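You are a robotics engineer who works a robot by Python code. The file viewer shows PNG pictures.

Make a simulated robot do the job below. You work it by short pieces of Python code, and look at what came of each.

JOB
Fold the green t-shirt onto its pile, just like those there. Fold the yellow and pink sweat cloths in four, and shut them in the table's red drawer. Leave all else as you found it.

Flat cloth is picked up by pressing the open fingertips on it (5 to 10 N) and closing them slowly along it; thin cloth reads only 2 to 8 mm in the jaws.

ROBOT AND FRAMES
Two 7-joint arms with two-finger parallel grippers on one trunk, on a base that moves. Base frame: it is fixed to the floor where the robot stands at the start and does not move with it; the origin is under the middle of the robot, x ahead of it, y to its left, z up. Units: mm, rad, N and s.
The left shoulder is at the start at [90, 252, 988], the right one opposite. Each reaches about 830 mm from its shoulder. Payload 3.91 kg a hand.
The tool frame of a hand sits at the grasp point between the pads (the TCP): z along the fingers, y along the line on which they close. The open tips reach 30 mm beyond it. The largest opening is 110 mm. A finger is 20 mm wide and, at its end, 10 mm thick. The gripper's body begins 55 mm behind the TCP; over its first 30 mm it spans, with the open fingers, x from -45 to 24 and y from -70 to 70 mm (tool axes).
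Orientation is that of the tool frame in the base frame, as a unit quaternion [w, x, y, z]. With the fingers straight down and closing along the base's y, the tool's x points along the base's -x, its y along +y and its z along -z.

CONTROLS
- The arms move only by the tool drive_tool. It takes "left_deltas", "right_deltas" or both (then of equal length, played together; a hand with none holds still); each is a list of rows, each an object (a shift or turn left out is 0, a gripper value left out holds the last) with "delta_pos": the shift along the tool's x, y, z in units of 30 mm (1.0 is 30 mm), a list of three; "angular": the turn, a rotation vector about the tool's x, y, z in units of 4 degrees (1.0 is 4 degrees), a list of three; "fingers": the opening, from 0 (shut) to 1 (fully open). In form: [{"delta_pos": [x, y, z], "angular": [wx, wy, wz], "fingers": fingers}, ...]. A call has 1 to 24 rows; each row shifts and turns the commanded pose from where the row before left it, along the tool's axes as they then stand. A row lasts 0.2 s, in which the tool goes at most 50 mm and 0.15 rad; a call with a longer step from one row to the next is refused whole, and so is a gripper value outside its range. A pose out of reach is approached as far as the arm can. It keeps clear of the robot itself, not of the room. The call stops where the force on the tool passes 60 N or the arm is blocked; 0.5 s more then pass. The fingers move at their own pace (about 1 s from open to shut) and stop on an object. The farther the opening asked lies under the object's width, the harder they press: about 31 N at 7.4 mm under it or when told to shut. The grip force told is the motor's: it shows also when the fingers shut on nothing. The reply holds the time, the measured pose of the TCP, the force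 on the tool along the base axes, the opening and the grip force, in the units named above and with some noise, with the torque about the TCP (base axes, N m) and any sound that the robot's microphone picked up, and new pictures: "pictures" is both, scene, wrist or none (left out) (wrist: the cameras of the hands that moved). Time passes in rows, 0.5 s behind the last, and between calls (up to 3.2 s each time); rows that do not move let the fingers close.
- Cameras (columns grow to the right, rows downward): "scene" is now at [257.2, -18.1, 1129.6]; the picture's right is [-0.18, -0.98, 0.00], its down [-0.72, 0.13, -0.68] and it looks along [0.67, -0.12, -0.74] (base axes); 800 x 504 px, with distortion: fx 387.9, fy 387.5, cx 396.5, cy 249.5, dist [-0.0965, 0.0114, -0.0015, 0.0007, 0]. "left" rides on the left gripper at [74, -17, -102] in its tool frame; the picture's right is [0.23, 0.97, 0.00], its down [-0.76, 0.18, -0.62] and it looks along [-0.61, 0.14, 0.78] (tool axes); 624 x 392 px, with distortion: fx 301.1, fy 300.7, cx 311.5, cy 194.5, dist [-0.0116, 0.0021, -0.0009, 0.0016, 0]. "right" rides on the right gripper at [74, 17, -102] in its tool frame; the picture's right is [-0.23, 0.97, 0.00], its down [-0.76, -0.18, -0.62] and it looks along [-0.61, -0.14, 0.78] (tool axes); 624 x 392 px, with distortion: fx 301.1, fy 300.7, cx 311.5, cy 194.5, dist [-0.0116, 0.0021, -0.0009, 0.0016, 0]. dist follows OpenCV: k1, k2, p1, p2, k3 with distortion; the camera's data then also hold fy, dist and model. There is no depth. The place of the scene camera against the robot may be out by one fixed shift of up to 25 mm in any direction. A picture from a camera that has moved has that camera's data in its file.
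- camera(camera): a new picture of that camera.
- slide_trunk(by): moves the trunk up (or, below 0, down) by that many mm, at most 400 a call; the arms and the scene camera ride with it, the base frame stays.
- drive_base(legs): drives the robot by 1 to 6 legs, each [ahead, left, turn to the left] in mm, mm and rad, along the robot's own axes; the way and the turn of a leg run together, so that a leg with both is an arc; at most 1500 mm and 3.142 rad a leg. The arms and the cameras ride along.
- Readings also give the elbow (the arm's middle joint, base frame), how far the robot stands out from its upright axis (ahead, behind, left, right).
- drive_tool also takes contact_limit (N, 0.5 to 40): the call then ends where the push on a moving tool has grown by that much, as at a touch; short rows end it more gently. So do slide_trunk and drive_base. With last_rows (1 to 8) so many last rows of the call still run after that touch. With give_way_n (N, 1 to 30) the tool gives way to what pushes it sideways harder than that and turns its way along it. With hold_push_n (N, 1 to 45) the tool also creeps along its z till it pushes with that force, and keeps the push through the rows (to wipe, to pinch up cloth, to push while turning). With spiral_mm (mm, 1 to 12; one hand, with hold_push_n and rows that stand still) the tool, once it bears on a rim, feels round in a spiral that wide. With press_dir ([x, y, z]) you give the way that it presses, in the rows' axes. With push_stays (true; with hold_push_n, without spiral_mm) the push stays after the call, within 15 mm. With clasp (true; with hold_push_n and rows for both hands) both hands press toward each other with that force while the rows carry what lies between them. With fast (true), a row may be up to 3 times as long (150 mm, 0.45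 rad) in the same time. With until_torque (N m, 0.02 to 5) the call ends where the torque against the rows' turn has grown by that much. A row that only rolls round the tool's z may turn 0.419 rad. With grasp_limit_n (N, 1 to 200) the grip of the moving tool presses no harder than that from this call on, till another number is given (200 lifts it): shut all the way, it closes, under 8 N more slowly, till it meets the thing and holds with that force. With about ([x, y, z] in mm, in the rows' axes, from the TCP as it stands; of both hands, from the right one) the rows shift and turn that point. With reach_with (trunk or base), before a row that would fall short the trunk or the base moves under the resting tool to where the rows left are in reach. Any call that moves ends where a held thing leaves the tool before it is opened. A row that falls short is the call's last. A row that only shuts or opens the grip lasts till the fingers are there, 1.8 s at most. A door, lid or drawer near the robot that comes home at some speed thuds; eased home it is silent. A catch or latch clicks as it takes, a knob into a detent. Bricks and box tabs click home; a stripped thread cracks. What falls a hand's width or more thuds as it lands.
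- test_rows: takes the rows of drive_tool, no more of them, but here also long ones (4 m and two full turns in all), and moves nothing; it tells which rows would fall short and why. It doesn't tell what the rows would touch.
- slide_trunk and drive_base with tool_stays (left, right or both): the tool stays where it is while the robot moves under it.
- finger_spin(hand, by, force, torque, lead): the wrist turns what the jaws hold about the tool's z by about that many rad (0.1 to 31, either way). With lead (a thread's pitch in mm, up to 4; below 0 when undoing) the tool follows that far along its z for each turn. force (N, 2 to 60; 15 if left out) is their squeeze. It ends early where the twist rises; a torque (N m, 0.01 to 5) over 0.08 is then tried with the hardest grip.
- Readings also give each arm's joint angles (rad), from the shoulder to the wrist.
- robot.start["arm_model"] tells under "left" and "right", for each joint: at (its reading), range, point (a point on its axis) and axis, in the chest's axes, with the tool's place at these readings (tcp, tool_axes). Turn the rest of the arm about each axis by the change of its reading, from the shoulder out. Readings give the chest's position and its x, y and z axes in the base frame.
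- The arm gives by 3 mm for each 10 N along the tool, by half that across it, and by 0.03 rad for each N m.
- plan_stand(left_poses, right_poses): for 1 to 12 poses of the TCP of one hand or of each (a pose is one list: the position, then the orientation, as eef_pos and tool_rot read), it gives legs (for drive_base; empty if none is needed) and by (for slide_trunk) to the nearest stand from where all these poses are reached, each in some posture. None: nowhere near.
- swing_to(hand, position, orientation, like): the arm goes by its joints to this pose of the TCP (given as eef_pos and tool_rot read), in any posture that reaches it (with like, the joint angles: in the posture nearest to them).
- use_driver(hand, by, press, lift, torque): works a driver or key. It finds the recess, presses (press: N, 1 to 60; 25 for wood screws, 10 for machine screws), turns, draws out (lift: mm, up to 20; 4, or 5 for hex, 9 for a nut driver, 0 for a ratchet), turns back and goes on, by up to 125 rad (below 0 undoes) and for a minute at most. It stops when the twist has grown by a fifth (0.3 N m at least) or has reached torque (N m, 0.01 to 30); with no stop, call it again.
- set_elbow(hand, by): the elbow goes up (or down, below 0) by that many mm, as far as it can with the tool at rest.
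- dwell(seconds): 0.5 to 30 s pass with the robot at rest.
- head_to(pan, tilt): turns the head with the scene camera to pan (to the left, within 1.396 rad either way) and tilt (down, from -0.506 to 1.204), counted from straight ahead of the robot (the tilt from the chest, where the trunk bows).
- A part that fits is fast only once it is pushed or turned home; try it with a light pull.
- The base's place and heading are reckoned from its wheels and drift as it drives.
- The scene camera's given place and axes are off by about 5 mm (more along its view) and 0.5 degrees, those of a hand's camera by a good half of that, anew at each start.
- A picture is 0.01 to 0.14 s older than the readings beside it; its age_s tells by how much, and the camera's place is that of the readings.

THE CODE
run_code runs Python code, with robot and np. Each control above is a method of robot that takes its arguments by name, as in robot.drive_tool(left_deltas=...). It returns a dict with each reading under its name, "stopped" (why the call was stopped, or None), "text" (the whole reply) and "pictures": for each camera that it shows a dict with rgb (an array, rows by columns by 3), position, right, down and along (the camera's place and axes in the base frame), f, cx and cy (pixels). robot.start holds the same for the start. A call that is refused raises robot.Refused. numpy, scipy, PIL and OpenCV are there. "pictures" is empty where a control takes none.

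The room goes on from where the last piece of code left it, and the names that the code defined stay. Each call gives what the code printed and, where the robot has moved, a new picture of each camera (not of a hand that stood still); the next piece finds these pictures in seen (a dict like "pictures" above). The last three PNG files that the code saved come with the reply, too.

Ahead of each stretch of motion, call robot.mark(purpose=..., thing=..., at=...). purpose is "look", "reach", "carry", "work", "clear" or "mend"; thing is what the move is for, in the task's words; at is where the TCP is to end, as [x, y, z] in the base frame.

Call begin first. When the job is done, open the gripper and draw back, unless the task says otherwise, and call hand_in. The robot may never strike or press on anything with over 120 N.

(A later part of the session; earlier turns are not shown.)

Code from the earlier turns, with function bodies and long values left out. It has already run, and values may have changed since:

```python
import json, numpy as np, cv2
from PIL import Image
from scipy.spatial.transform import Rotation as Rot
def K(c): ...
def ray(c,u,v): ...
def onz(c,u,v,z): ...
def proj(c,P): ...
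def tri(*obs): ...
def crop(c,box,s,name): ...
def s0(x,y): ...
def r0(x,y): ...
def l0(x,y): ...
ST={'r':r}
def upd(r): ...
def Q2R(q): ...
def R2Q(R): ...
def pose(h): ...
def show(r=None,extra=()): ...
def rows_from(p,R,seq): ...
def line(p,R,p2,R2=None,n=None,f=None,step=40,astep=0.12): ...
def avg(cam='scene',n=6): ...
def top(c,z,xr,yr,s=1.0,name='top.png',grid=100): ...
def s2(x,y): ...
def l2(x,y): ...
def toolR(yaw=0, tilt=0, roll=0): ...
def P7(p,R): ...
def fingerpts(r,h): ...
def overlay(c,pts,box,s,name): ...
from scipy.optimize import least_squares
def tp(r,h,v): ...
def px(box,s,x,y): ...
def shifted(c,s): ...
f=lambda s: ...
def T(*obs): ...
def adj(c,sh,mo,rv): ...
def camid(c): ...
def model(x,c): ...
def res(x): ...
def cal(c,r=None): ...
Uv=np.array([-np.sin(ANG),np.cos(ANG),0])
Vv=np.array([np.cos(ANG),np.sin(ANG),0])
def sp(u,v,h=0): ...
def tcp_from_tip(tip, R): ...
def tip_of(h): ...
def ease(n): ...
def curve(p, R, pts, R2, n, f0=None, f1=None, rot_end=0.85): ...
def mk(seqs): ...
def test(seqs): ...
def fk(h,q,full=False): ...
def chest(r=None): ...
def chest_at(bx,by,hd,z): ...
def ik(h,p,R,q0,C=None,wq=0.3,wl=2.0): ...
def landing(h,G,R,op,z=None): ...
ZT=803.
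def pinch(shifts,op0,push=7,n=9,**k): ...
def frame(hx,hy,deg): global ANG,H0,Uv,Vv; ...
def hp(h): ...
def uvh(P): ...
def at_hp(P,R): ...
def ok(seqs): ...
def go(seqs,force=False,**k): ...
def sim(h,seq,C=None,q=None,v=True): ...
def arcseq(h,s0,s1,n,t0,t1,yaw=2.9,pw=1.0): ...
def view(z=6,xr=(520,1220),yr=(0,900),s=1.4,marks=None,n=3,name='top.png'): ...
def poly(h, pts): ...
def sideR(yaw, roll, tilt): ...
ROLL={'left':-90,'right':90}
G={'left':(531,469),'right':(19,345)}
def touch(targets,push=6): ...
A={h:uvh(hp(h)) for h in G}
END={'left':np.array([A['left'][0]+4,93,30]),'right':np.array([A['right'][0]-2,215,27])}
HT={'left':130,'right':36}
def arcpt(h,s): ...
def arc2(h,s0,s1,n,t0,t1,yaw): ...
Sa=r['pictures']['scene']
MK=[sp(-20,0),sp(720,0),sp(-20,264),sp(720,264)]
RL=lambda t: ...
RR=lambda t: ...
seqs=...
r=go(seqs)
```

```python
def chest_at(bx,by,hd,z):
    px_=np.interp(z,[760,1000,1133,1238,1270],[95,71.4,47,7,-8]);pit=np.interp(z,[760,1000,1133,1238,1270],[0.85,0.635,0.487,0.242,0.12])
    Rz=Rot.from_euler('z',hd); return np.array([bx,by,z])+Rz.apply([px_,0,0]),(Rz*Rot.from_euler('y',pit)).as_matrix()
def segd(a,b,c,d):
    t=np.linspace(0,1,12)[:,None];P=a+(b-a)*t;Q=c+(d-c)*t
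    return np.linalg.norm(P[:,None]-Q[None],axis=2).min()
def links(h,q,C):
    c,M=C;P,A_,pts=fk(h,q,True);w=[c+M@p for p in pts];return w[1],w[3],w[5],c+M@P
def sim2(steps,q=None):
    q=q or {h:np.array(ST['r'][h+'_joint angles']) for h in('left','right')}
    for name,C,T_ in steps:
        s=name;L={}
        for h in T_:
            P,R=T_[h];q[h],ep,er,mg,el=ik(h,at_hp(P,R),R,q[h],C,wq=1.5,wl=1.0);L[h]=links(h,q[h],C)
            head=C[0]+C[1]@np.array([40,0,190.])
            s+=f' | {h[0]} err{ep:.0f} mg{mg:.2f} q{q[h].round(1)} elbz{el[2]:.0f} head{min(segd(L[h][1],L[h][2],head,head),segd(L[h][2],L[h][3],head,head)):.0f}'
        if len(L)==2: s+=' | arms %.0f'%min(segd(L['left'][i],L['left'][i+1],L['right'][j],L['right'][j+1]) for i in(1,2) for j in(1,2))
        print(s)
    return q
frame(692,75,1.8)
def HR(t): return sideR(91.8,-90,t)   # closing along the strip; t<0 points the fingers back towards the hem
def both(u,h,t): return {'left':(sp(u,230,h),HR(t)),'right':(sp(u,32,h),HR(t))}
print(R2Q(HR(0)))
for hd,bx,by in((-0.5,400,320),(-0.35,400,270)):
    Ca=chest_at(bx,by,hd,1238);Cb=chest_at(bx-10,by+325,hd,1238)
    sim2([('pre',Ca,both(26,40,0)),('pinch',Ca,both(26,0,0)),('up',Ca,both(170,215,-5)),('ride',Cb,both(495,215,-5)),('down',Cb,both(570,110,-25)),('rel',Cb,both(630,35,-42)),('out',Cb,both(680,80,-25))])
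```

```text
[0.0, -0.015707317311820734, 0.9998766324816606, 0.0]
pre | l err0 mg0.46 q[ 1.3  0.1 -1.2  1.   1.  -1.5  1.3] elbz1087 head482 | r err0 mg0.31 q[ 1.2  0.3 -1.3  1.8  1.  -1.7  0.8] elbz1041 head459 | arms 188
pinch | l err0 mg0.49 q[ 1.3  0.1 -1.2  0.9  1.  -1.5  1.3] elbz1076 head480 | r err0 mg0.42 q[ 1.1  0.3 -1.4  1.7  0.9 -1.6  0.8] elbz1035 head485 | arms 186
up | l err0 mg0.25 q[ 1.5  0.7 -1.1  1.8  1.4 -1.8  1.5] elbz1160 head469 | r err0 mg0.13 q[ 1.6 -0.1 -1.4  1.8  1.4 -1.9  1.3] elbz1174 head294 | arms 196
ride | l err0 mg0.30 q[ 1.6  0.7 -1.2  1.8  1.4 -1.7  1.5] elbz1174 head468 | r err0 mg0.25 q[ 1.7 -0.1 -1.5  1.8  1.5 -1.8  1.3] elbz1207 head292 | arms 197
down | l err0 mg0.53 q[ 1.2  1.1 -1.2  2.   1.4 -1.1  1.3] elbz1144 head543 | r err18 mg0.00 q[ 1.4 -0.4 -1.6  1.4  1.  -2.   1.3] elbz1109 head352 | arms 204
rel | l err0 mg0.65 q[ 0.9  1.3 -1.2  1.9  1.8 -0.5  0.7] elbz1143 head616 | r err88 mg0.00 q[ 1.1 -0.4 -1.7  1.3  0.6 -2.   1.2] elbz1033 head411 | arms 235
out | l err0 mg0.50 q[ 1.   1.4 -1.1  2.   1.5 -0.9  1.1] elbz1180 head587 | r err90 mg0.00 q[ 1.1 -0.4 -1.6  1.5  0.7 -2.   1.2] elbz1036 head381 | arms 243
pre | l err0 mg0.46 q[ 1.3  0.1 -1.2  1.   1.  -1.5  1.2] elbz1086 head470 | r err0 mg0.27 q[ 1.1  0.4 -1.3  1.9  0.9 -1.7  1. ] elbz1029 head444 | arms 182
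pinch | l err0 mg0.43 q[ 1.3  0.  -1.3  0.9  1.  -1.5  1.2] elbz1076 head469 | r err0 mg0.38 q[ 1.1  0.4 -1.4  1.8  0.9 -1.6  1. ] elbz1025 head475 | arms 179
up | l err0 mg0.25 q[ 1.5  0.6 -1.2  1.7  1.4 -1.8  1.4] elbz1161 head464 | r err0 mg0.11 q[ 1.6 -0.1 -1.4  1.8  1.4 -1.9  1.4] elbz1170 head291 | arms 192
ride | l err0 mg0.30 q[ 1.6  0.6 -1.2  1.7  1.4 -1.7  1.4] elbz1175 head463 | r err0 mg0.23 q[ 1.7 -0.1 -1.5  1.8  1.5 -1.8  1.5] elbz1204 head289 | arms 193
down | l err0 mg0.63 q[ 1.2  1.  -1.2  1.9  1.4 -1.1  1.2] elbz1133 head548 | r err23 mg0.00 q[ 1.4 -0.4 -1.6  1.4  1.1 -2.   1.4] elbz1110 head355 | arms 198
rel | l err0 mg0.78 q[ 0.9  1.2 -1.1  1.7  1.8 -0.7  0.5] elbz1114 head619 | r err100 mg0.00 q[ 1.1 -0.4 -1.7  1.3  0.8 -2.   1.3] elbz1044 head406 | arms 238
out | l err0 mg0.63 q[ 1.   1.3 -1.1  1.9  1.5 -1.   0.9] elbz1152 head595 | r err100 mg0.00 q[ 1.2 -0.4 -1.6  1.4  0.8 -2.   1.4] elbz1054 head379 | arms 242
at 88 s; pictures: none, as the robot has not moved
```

```python
import time
QN={'left':np.array([1.4,0.7,-1.3,1.6,1.3,-1.6,0.8]),'right':np.array([1.4,0.7,-1.3,1.6,1.3,-1.6,0.8])}
def feas(C,T_,mgmin=0.1):
    L={}
    for h,(P,R) in T_.items():
        q,ep,er,mg,el=ik(h,at_hp(P,R),R,QN[h],C,wq=0.3,wl=1.5)
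        if ep>1.5 or er>0.01 or mg<mgmin or q[3]<0.6: return False
        L[h]=links(h,q,C)
    return min(segd(L['left'][i],L['left'][i+1],L['right'][j],L['right'][j+1]) for i in(1,2) for j in(1,2))>160
t0=time.time()
for far,hds in(('left',(-0.35,0)),('right',(0,0.35))):
  near='right' if far=='left' else 'left'
  B=lambda u,h,t:{far:(sp(u,230,h),HR(t)),near:(sp(u,32,h),HR(t))}
  for hd in hds:
    for bx,z in((350,1133),(400,1133),(420,1238)):
        a=None;b=None
        for by in range(460,100,-40):
            if feas(chest_at(bx,by,hd,z),B(26,0,0)): a=by;break
        for by in range(620,1100,40):
            if feas(chest_at(bx-10,by,hd,z),B(630,35,-35)): b=by;break
        print(far,hd,bx,z,a,b,None if a is None or b is None else b-a)
print(time.time()-t0)
```

```text
left -0.35 350 1133 340 820 480
left -0.35 400 1133 380 820 440
left -0.35 420 1238 300 780 480
left 0 350 1133 180 780 600
left 0 400 1133 220 700 480
left 0 420 1238 180 780 600
right 0 350 1133 None 780 None
right 0 400 1133 260 740 480
right 0 420 1238 180 740 560
right 0.35 350 1133 140 620 480
right 0.35 400 1133 140 620 480
right 0.35 420 1238 180 620 440
10.594875574111938
at 88 s; pictures: none, as the robot has not moved
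```

```python
Ca=chest_at(400,370,-0.35,1133);Cb=chest_at(386,800,-0.35,1133)
sim2([('pre',Ca,both(26,40,0)),('pinch',Ca,both(26,0,0)),('up',Ca,both(122,150,0)),('ride',Cb,both(552,150,0)),('down',Cb,both(590,90,-18)),('rel',Cb,both(630,35,-32)),('out',Cb,both(670,70,-18))])
def drive_to(x,y,hd,**k):
    bx,by,h0=ST['r']['robot x, y, heading'];d=Rot.from_euler('z',-h0).apply([x-bx,y-by,0])[:2];a=hd-h0
    if abs(a)>1e-3:   # a leg is an arc: its way is given along the turning axes
        M=np.array([[np.sin(a),-(1-np.cos(a))],[1-np.cos(a),np.sin(a)]])/a;d=np.linalg.solve(M,d)
    return upd(robot.drive_base(legs=[[float(d[0]),float(d[1]),float(a)]],**k))
robot.mark(purpose="reach", thing="green t-shirt, hem corners", at=sp(26,230,60).round().tolist())
r=drive_to(400,370,-0.35);show()
```

```text
pre | l err0 mg0.22 q[ 1.8 -0.2 -1.2  0.8  1.1 -1.7  1.3] elbz1044 head356 | r err0 mg0.21 q[ 1.6  0.7 -1.2  2.2  1.3 -1.8  1. ] elbz1004 head344 | arms 187
pinch | l err0 mg0.22 q[ 1.7 -0.2 -1.3  0.8  1.1 -1.6  1.3] elbz1032 head360 | r err0 mg0.33 q[ 1.6  0.7 -1.4  2.1  1.2 -1.7  1. ] elbz1001 head371 | arms 186
up | l err0 mg0.18 q[ 2.   0.2 -1.3  1.4  1.4 -1.8  1.5] elbz1100 head365 | r err0 mg0.22 q[ 2.   0.4 -1.3  2.1  1.6 -1.8  1.4] elbz1106 head224 | arms 196
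ride | l err0 mg0.24 q[ 2.   0.2 -1.4  1.4  1.5 -1.8  1.5] elbz1117 head363 | r err0 mg0.30 q[ 2.1  0.4 -1.4  2.1  1.7 -1.7  1.4] elbz1129 head224 | arms 196
down | l err0 mg0.59 q[ 1.8  0.5 -1.3  1.7  1.4 -1.4  1.6] elbz1057 head397 | r err0 mg0.27 q[ 2.1  0.1 -1.7  2.   1.6 -1.7  1.5] elbz1147 head236 | arms 197
rel | l err0 mg0.61 q[ 1.6  0.8 -1.3  1.9  1.3 -1.1  1.4] elbz1014 head444 | r err0 mg0.16 q[ 2.1 -0.2 -1.9  1.8  1.6 -1.8  1.6] elbz1130 head262 | arms 194
out | l err0 mg0.59 q[ 1.8  0.8 -1.3  1.9  1.4 -1.4  1.5] elbz1053 head412 | r err0 mg0.23 q[ 2.2 -0.2 -1.8  1.8  1.6 -1.7  1.6] elbz1150 head234 | arms 196
t 90.2 stopped: None
left [875.7, 478.3, 926.0] [0.124, 0.788, 0.596, 0.094] F [0.0, 0.3, 0.1] open 33.0 grip 0.1 elb [799.0, 799.1, 1061.1] q [1.649, 1.08, -1.175, 2.402, 1.161, -1.649, -0.281]
right [810.2, -53.0, 930.3] [0.13, -0.589, 0.779, -0.172] F [-1.1, 0.5, -1.8] open 33.0 grip 0.1 elb [480.0, -199.9, 1048.0] q [1.621, 0.991, -1.103, 2.079, 1.054, -1.51, -0.632]
base [401.2, 375.7, -0.328] chest [449.4, 355.3, 1132.3] [0.8358, -0.2845, -0.4695] trunk [-387.0, 127.0] out [560.0, 300.0, 600.0, 590.0]
at 90 s; pictures: scene, right, left
```

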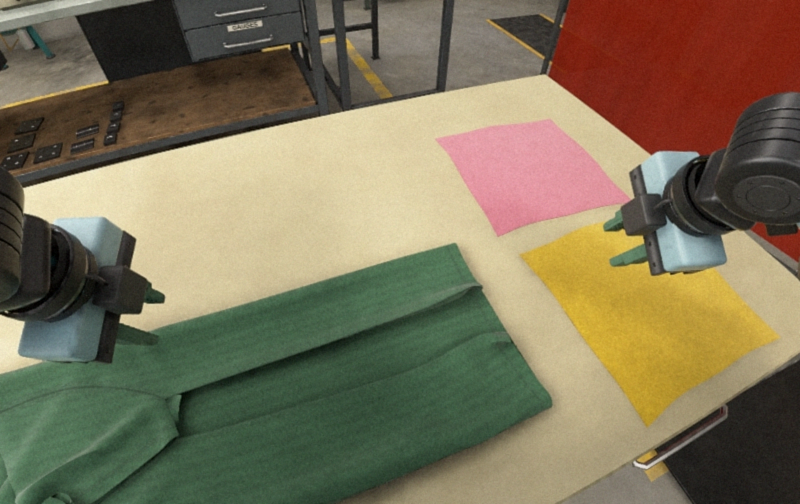

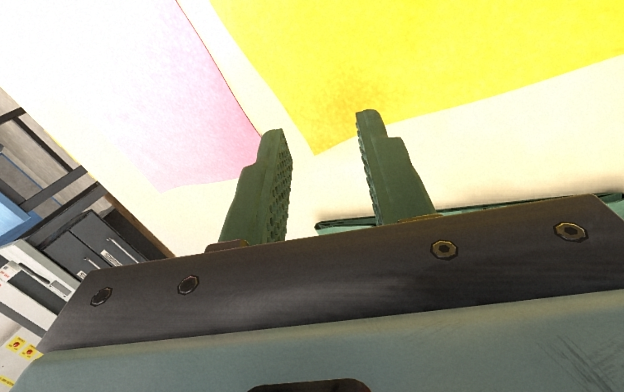

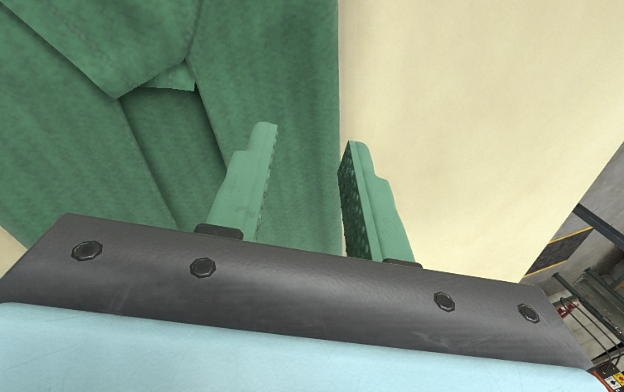

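```python
c=view(z=4,xr=(600,1050),yr=(0,600),s=2,marks=[sp(-20,0),sp(720,0),sp(-20,264),sp(720,264),sp(0,-20),sp(0,290)])
OP=40
def approach(T_,n,op,lead=60,rot_end=0.9):
    seqs={}
    for h,(P,R2) in T_.items():
        p,R=pose(h);e=at_hp(P,R2)
        seqs[h]=curve(p,R,[e+[0,0,lead],e],R2,n,ST['r'][h+'_opening']/110,op/110,rot_end=rot_end)
    return seqs
seqs=approach(both(28,28,0),18,OP,70)
print(ok(seqs))
```

```text
True
at 90 s; pictures: scene, top.png
```

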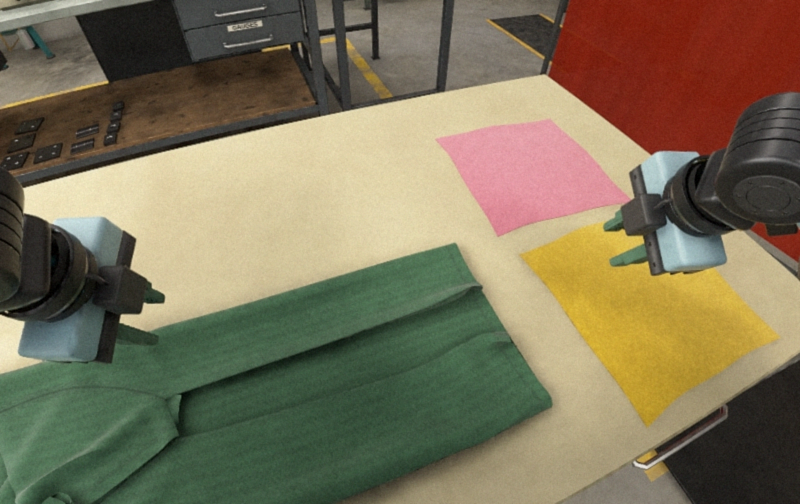

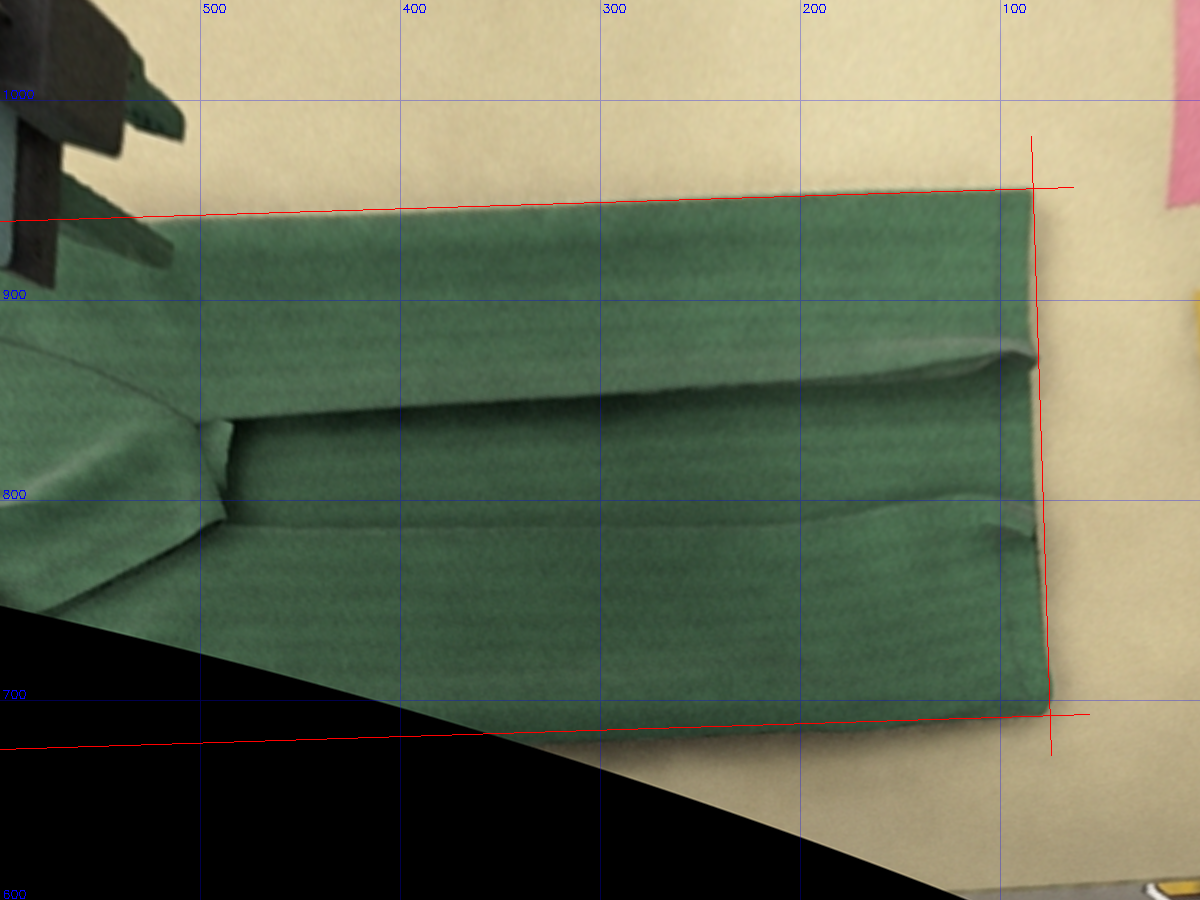

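```python
def both(u,h,t): return {'left':(sp(u,229,h),HR(t)),'right':(sp(u,34,h),HR(t))}
r=go(approach(both(28,24,0),18,OP,70));show()
def landcheck(T_,op,hh=5):
    ims=[]
    for h,(P,R2) in T_.items():
        P=np.array(P);P[2]=ZT+hh
        ims.append(overlay(robot.camera(camera=h)['pictures'][h],landing(h,P,R2,op),(100,0,540,220),2.5,None))
    Image.fromarray(np.vstack(ims)).save('a.png')
landcheck(both(28,0,0),OP)
```

```text
t 94.2 stopped: None
left [919.7, 109.8, 856.9] [-0.002, -0.016, 1.0, 0.0] F [0.1, 0.1, 0.2] open 39.0 grip 0.0 elb [812.2, 398.9, 1047.0] q [1.801, -0.197, -1.323, 0.817, 1.185, -1.609, 1.335]
right [724.3, 103.7, 857.6] [0.001, -0.017, 1.0, 0.001] F [-0.2, -0.2, 0.0] open 39.0 grip 0.0 elb [558.1, -154.9, 1016.0] q [1.632, 0.714, -1.346, 2.189, 1.272, -1.7, 1.056]
base [401.6, 375.7, -0.328] chest [449.3, 355.3, 1131.6] [0.8355, -0.2846, -0.47] trunk [-387.0, 127.0] out [630.0, 300.0, 320.0, 520.0]
at 94 s; pictures: scene, right, left, a.png
```

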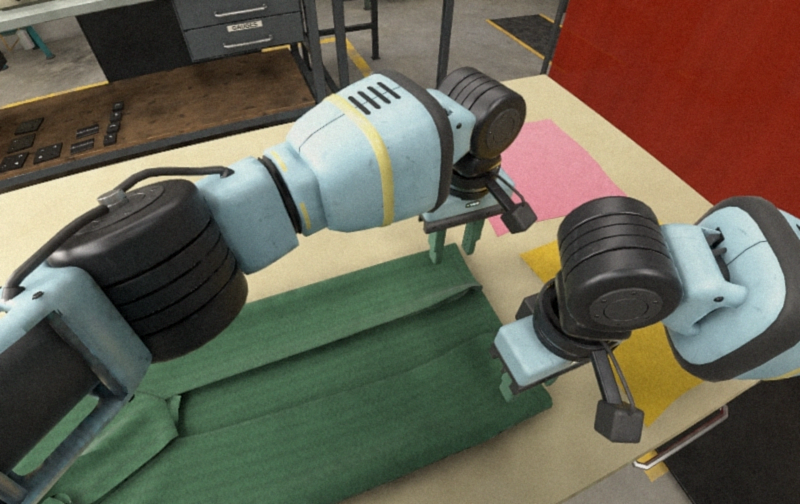

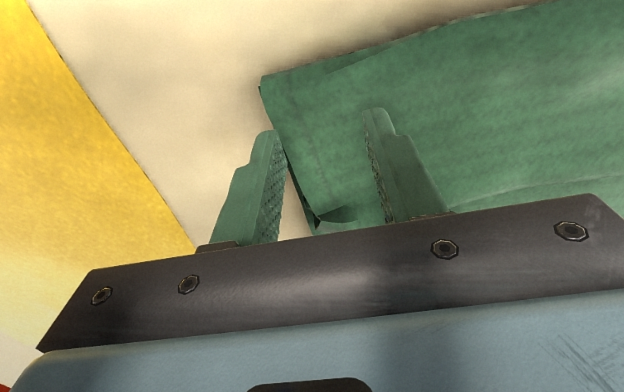

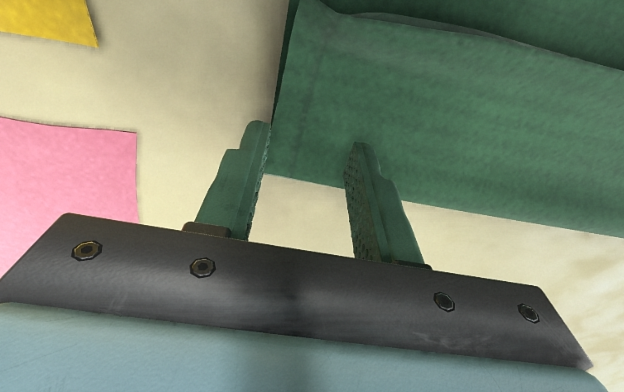

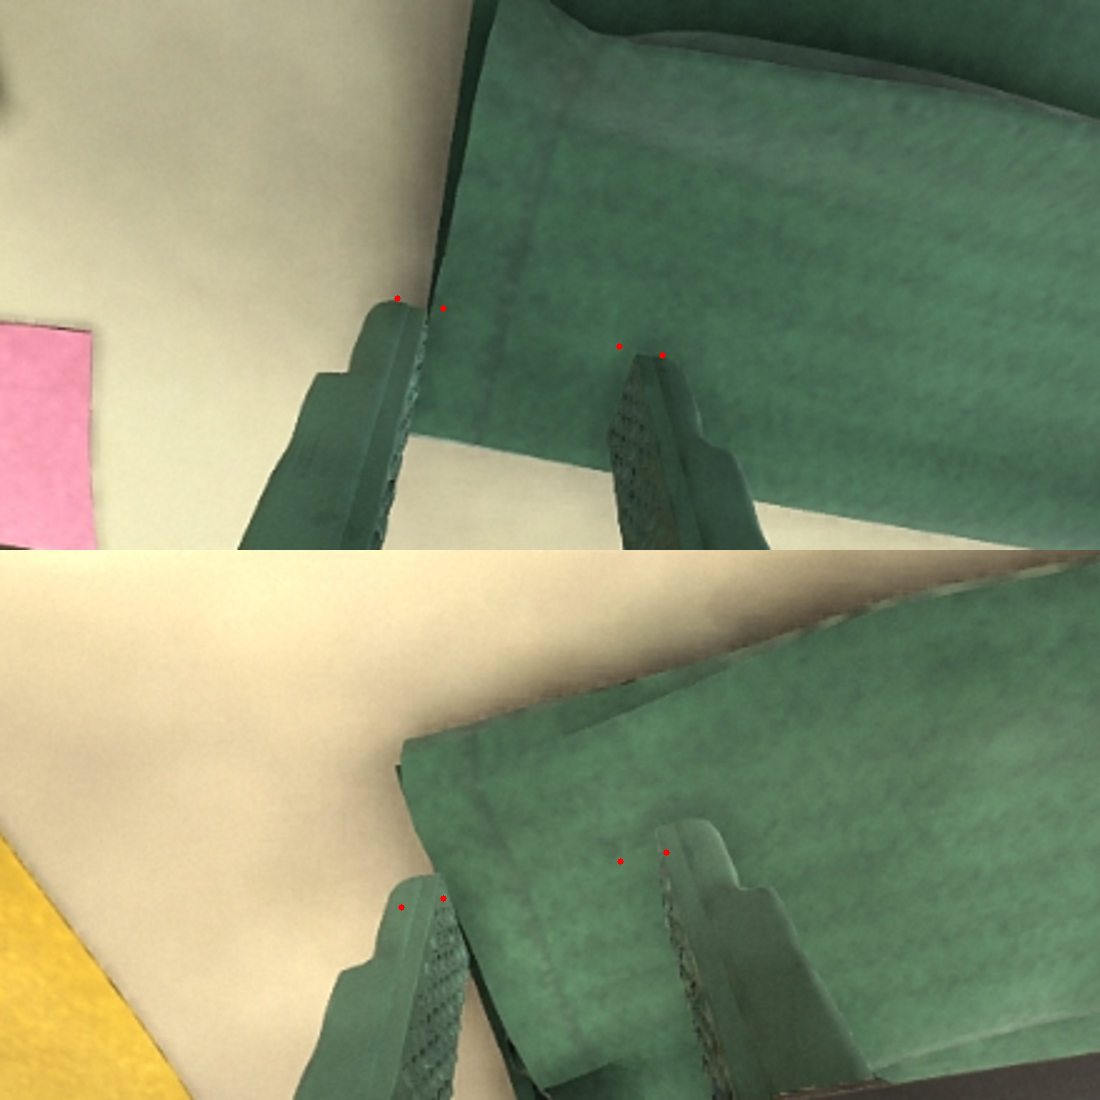

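```python
ims=[]
for h in('left','right'):
    c=robot.camera(camera=h)['pictures'][h]
    ims.append(overlay(c,fingerpts(ST['r'],h),(220,90,420,200),5,None))
Image.fromarray(np.vstack(ims)).save('a.png')
```

```text
at 94 s; pictures: a.png
```

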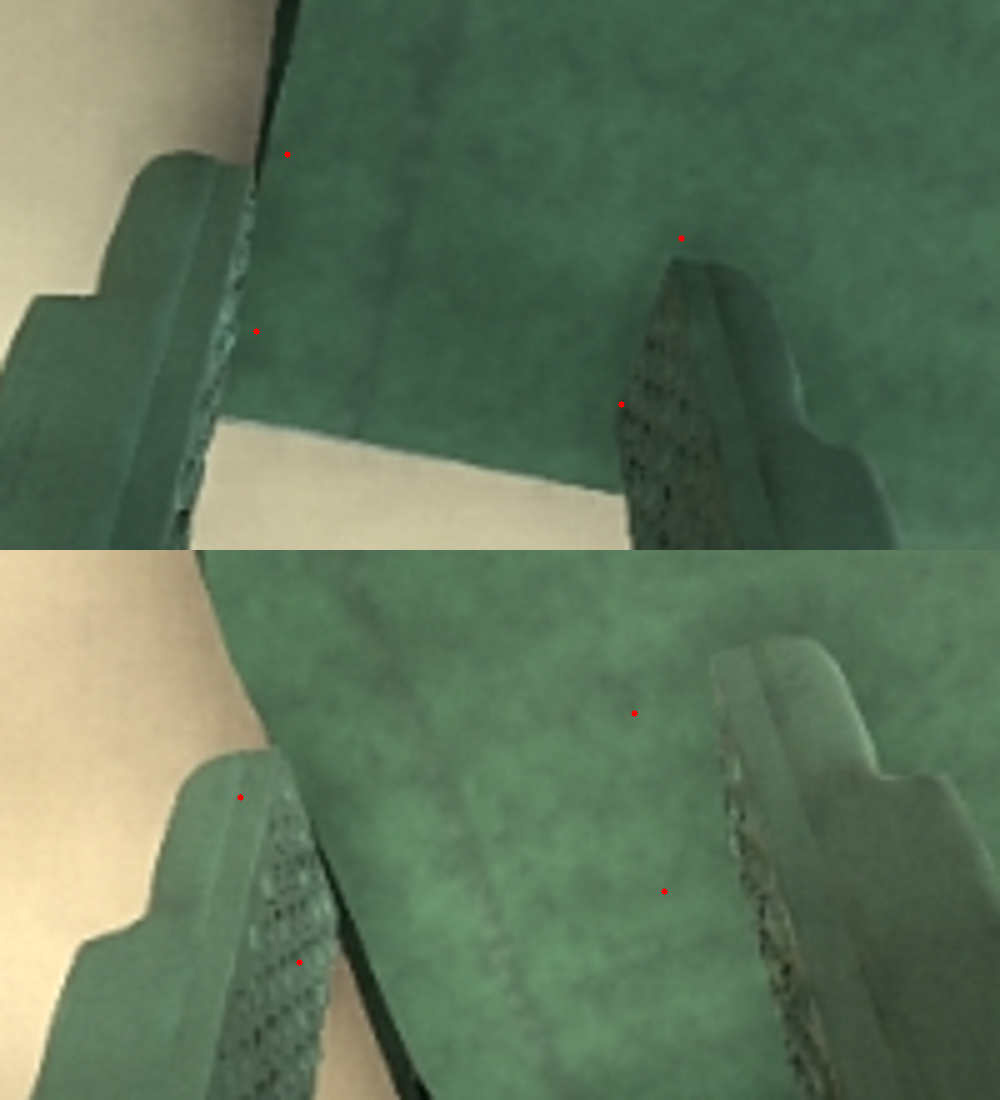

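```python
obs={'left':[(222,335),(250,165),(613,420),(672,258)],'right':[(337,915-550),(282,752-550),(740,842-550),(712,657-550)]}
HC={}
for h in obs:
    c=robot.camera(camera=h)['pictures'][h];uv=np.array([px((220,90),5,*o) for o in obs[h]]);p,R=pose(h);o=ST['r'][h+'_opening']/2
    def f(x):
        P=np.array([p+R.apply([sx*10,sy*(o+x[6]),30]) for sy in(-1,1) for sx in(-1,1)])
        return np.r_[(proj(adj(c,np.zeros(3),x[:3],x[3:6]/100),P)-uv).ravel(),x[:3]/3,x[3:6]/0.5,x[6]/1]
    s=least_squares(f,np.zeros(7));HC[h]=s.x;print(h,s.x.round(2),f(s.x)[:8].round(1))
def hcal(c,h): return adj(c,np.zeros(3),HC[h][:3],HC[h][3:6]/100)
def hcam(h,n=1): return hcal(avg(h,n),h)
def landcheck(T_,op,hh=5):
    ims=[]
    for h,(P,R2) in T_.items():
        P=np.array(P);P[2]=ZT+hh
        ims.append(overlay(hcam(h),landing(h,P,R2,op+2),(100,0,540,220),2.5,None))
    Image.fromarray(np.vstack(ims)).save('a.png')
TG={'left':(sp(33,229,3),HR(0)),'right':(sp(32,34,3),HR(0))}
landcheck(TG,39)
```

```text
left [ 2.07 -1.14 -0.29  0.03  0.11 -0.19  1.33] [ 0.   1.2  0.1 -0.2 -0.1 -0.4  0.  -0.7]
right [-5.26  4.26  1.62 -0.22 -0.23 -0.07  1.4 ] [ 0.3  0.9 -0.  -0.5 -0.6 -0.2  0.1  0. ]
at 94 s; pictures: a.png
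```

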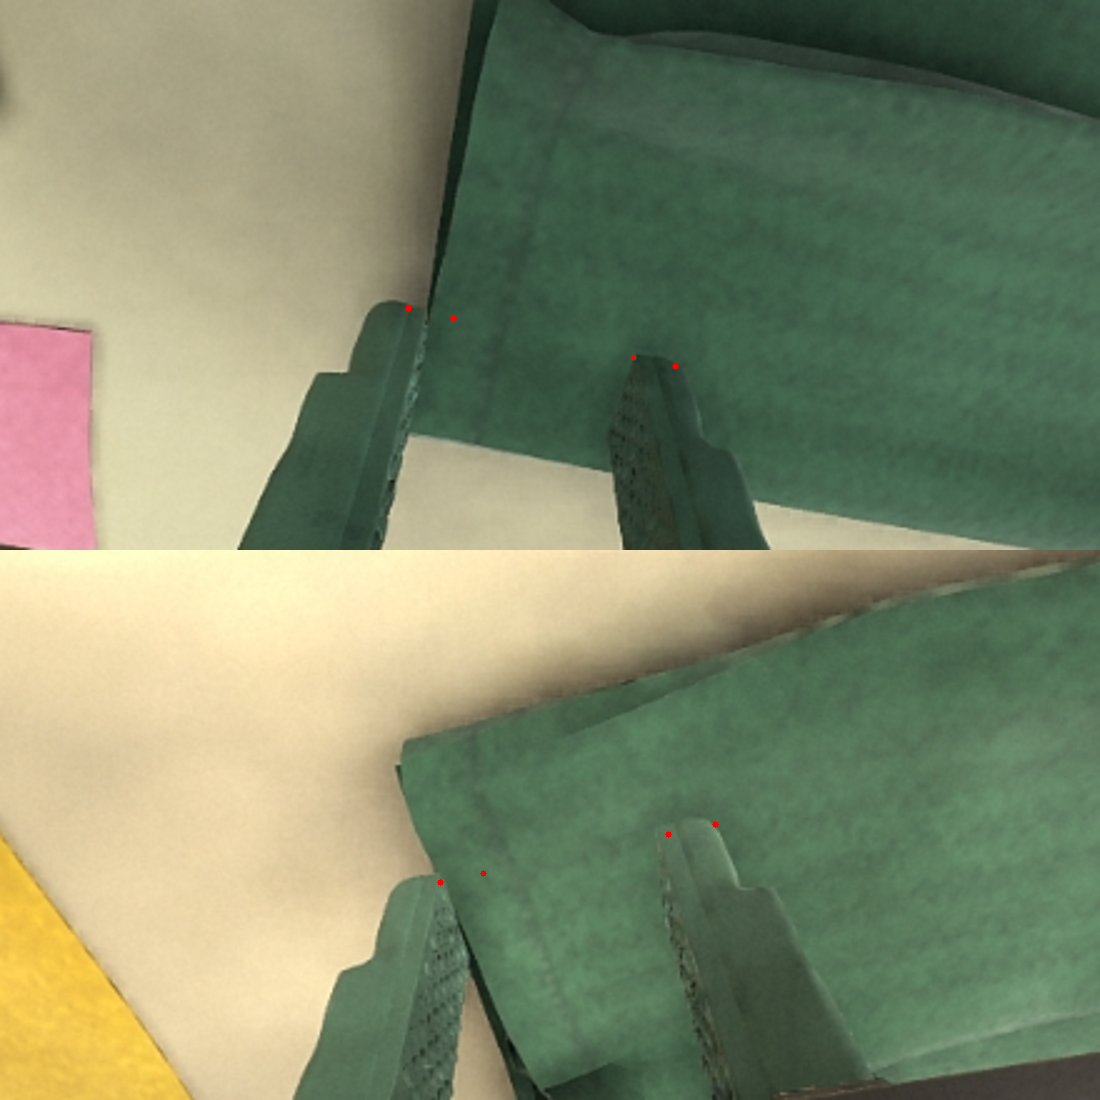

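```python
def pinch(shifts,op0,push=7,n=5,last=13,**k):
    kw={}
    ops=list(np.linspace(op0,last,n+1)[1:])+[0,0,0]
    for h,s in shifts.items():
        p,R=pose(h); s=R.inv().apply(np.array(s,float))/30
        fr=np.r_[0,[(op0-o)/(op0-5) for o in ops[:n]],1,1,1]
        kw[h+'_deltas']=[{'delta_pos':(s*(fr[i+1]-fr[i])).tolist(),'fingers':float(o/110)} for i,o in enumerate(ops)]
    dn=R.inv().apply([0,0,-1]).tolist()
    return upd(robot.drive_tool(**kw,hold_push_n=push,press_dir=dn,**k))
TG={'left':(sp(33,229,3),HR(0)),'right':(sp(28,34,3),HR(0))}
r=touch(TG,7)
assert min(r[h+'_contact_force'][2] for h in TG)>3
robot.mark(purpose="work", thing="green t-shirt, pinch the hem corners", at=sp(48,229,33).round().tolist())
r=pinch({h:Uv*15 for h in TG},39);show()
```

```text
{'left': (array([ 33. , 229.6,   3.4]), [0.4, 0.1, 5.9]), 'right': (array([28.1, 34.5,  3.7]), [0.5, -0.5, 6.8])}
t 99.0 stopped: None
left [918.8, 129.8, 836.2] [0.002, -0.017, 1.0, -0.001] F [0.9, -1.6, 6.0] open 4.2 grip 31.0 elb [822.0, 423.0, 1028.0] q [1.745, -0.115, -1.33, 0.944, 1.154, -1.6, 1.375]
right [725.2, 119.0, 836.4] [0.001, -0.016, 1.0, -0.002] F [-0.6, -1.9, 7.8] open 4.2 grip 30.5 elb [564.8, -142.9, 1001.0] q [1.593, 0.665, -1.377, 2.164, 1.208, -1.689, 1.082]
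base [401.6, 375.7, -0.328] chest [448.7, 355.3, 1131.7] [0.8359, -0.2848, -0.4693] trunk [-386.0, 128.0] out [620.0, 300.0, 310.0, 500.0]
at 99 s; pictures: scene, right, left
```

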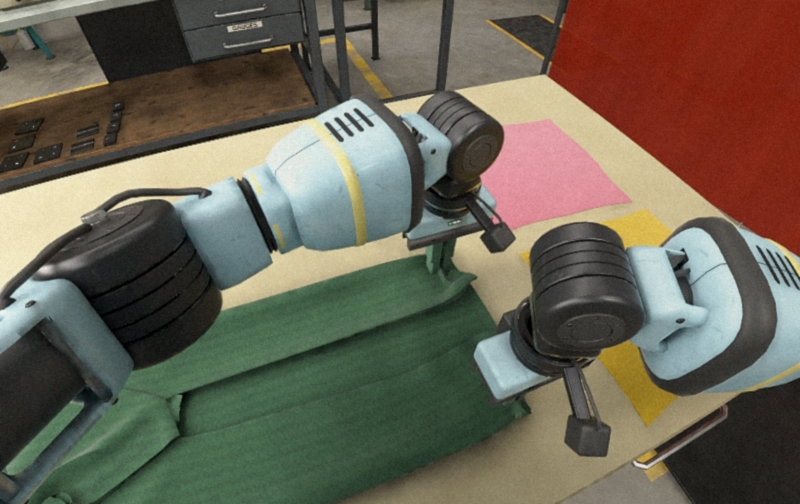

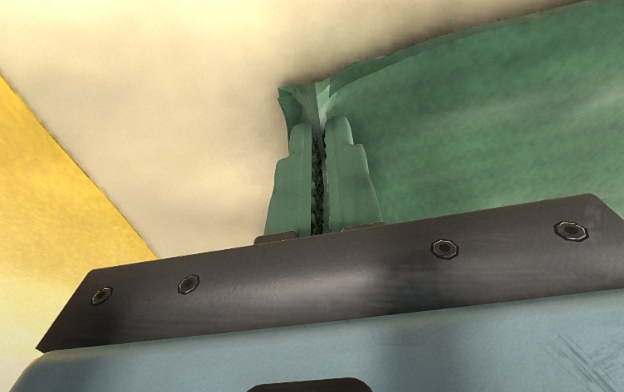

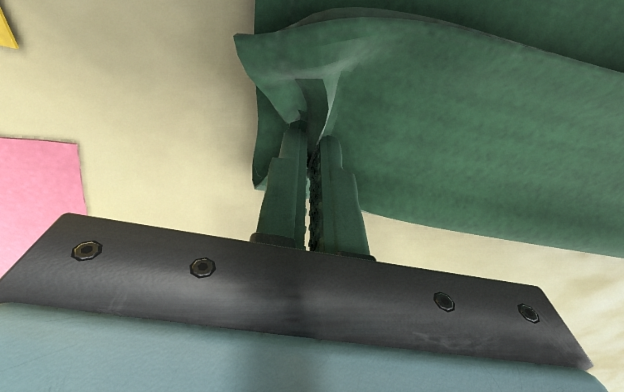

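```python
crop(avg('left',4),(200,10,420,230),4.5,'a.png');crop(avg('right',4),(220,30,440,240),4.5,'b.png');crop(avg(n=6),(400,230,580,440),5,'c.png')
```

```text
at 99 s; pictures: a.png, b.png, c.png
```

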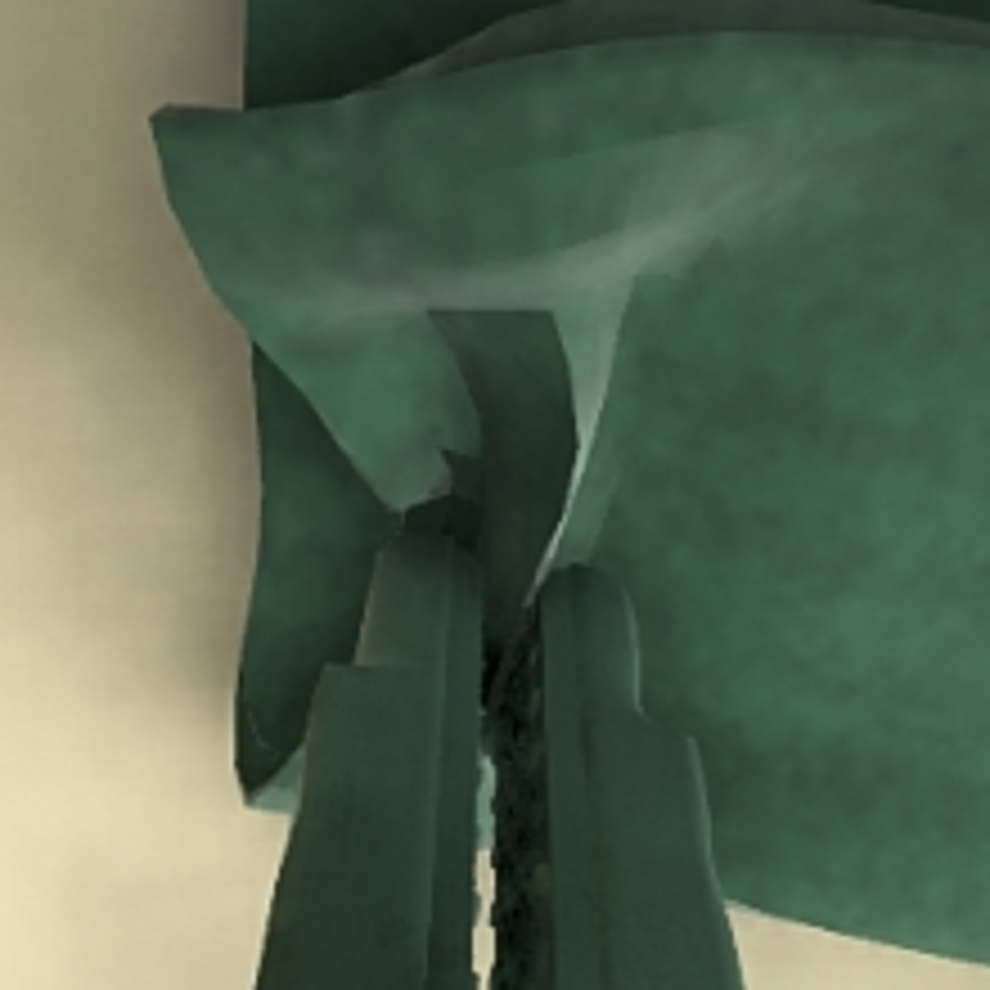

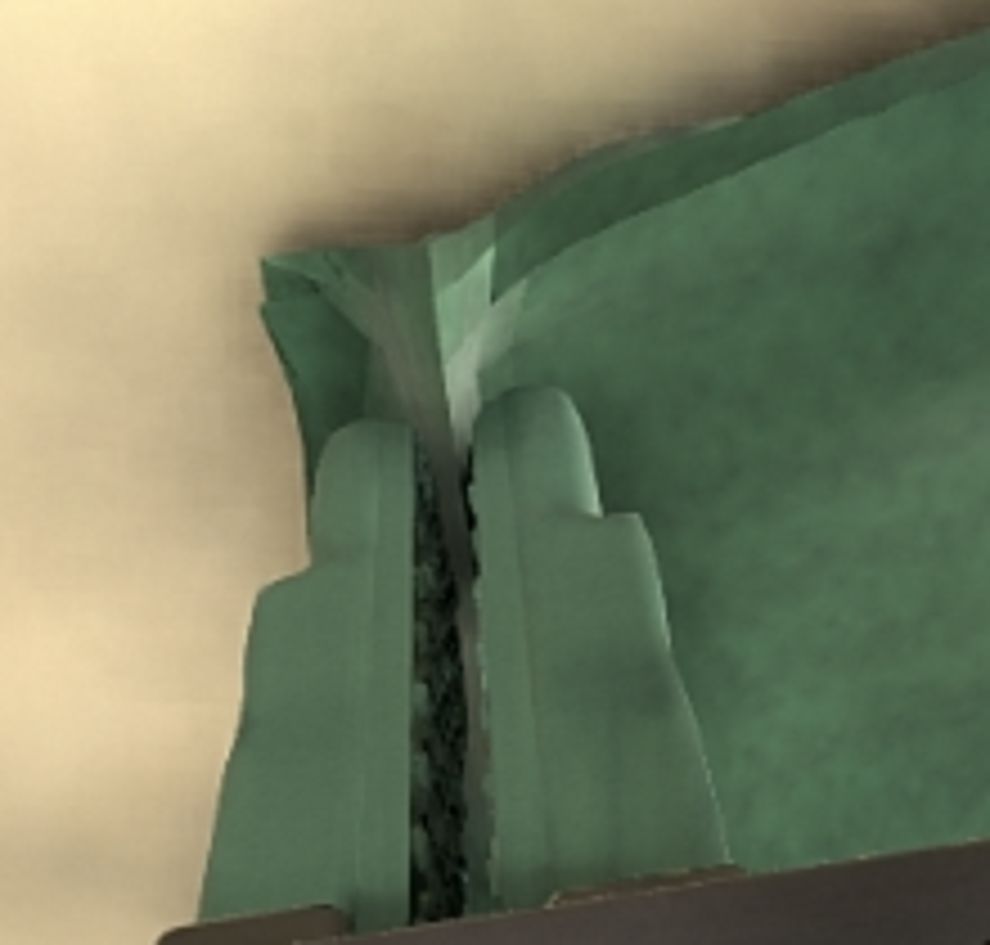

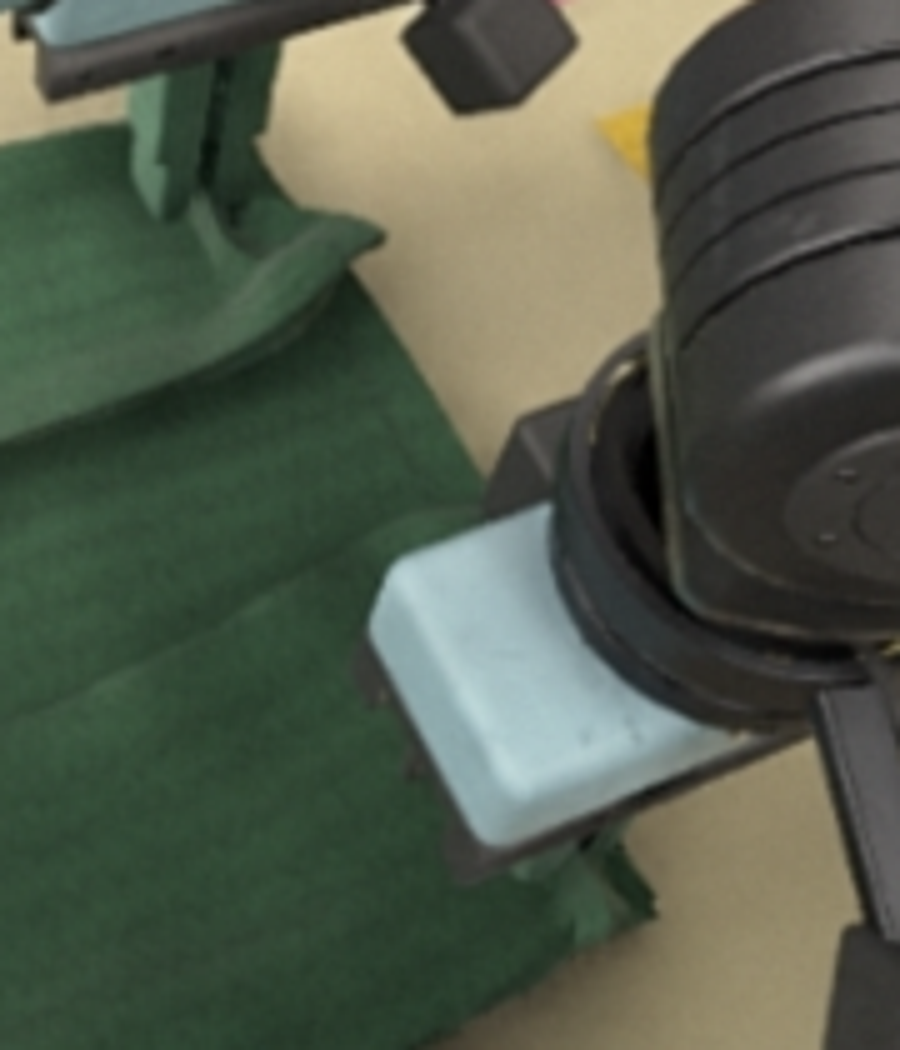

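```python
A={h:uvh(hp(h)) for h in TG}
robot.mark(purpose="work", thing="green t-shirt, fold the hem up to the collar", at=sp(52,229,60).round().tolist())
r=go({h:poly(h,[(sp(A[h][0]+4,A[h][1],28),HR(0),0,4)]) for h in A});show()
crop(avg('left',4),(180,0,440,230),4,'a.png');crop(avg('right',4),(200,10,460,240),4,'b.png');crop(avg(n=6),(400,220,580,440),5,'c.png')
```

```text
t 100.4 stopped: None
left [919.4, 135.1, 858.0] [0.002, -0.013, 1.0, 0.001] F [0.0, 0.1, 0.2] open 4.2 grip 31.2 elb [828.9, 430.0, 1036.0] q [1.77, -0.093, -1.307, 0.998, 1.166, -1.649, 1.389]
right [725.0, 123.6, 858.6] [-0.005, -0.016, 1.0, 0.001] F [0.3, -0.5, -0.5] open 4.2 grip 30.7 elb [571.9, -140.9, 1009.1] q [1.625, 0.651, -1.342, 2.182, 1.271, -1.73, 1.107]
base [401.6, 375.7, -0.328] chest [449.5, 355.3, 1131.7] [0.8355, -0.2847, -0.47] trunk [-386.0, 128.0] out [620.0, 300.0, 310.0, 500.0]
at 100 s; pictures: scene, right, left, a.png, b.png, c.png
```

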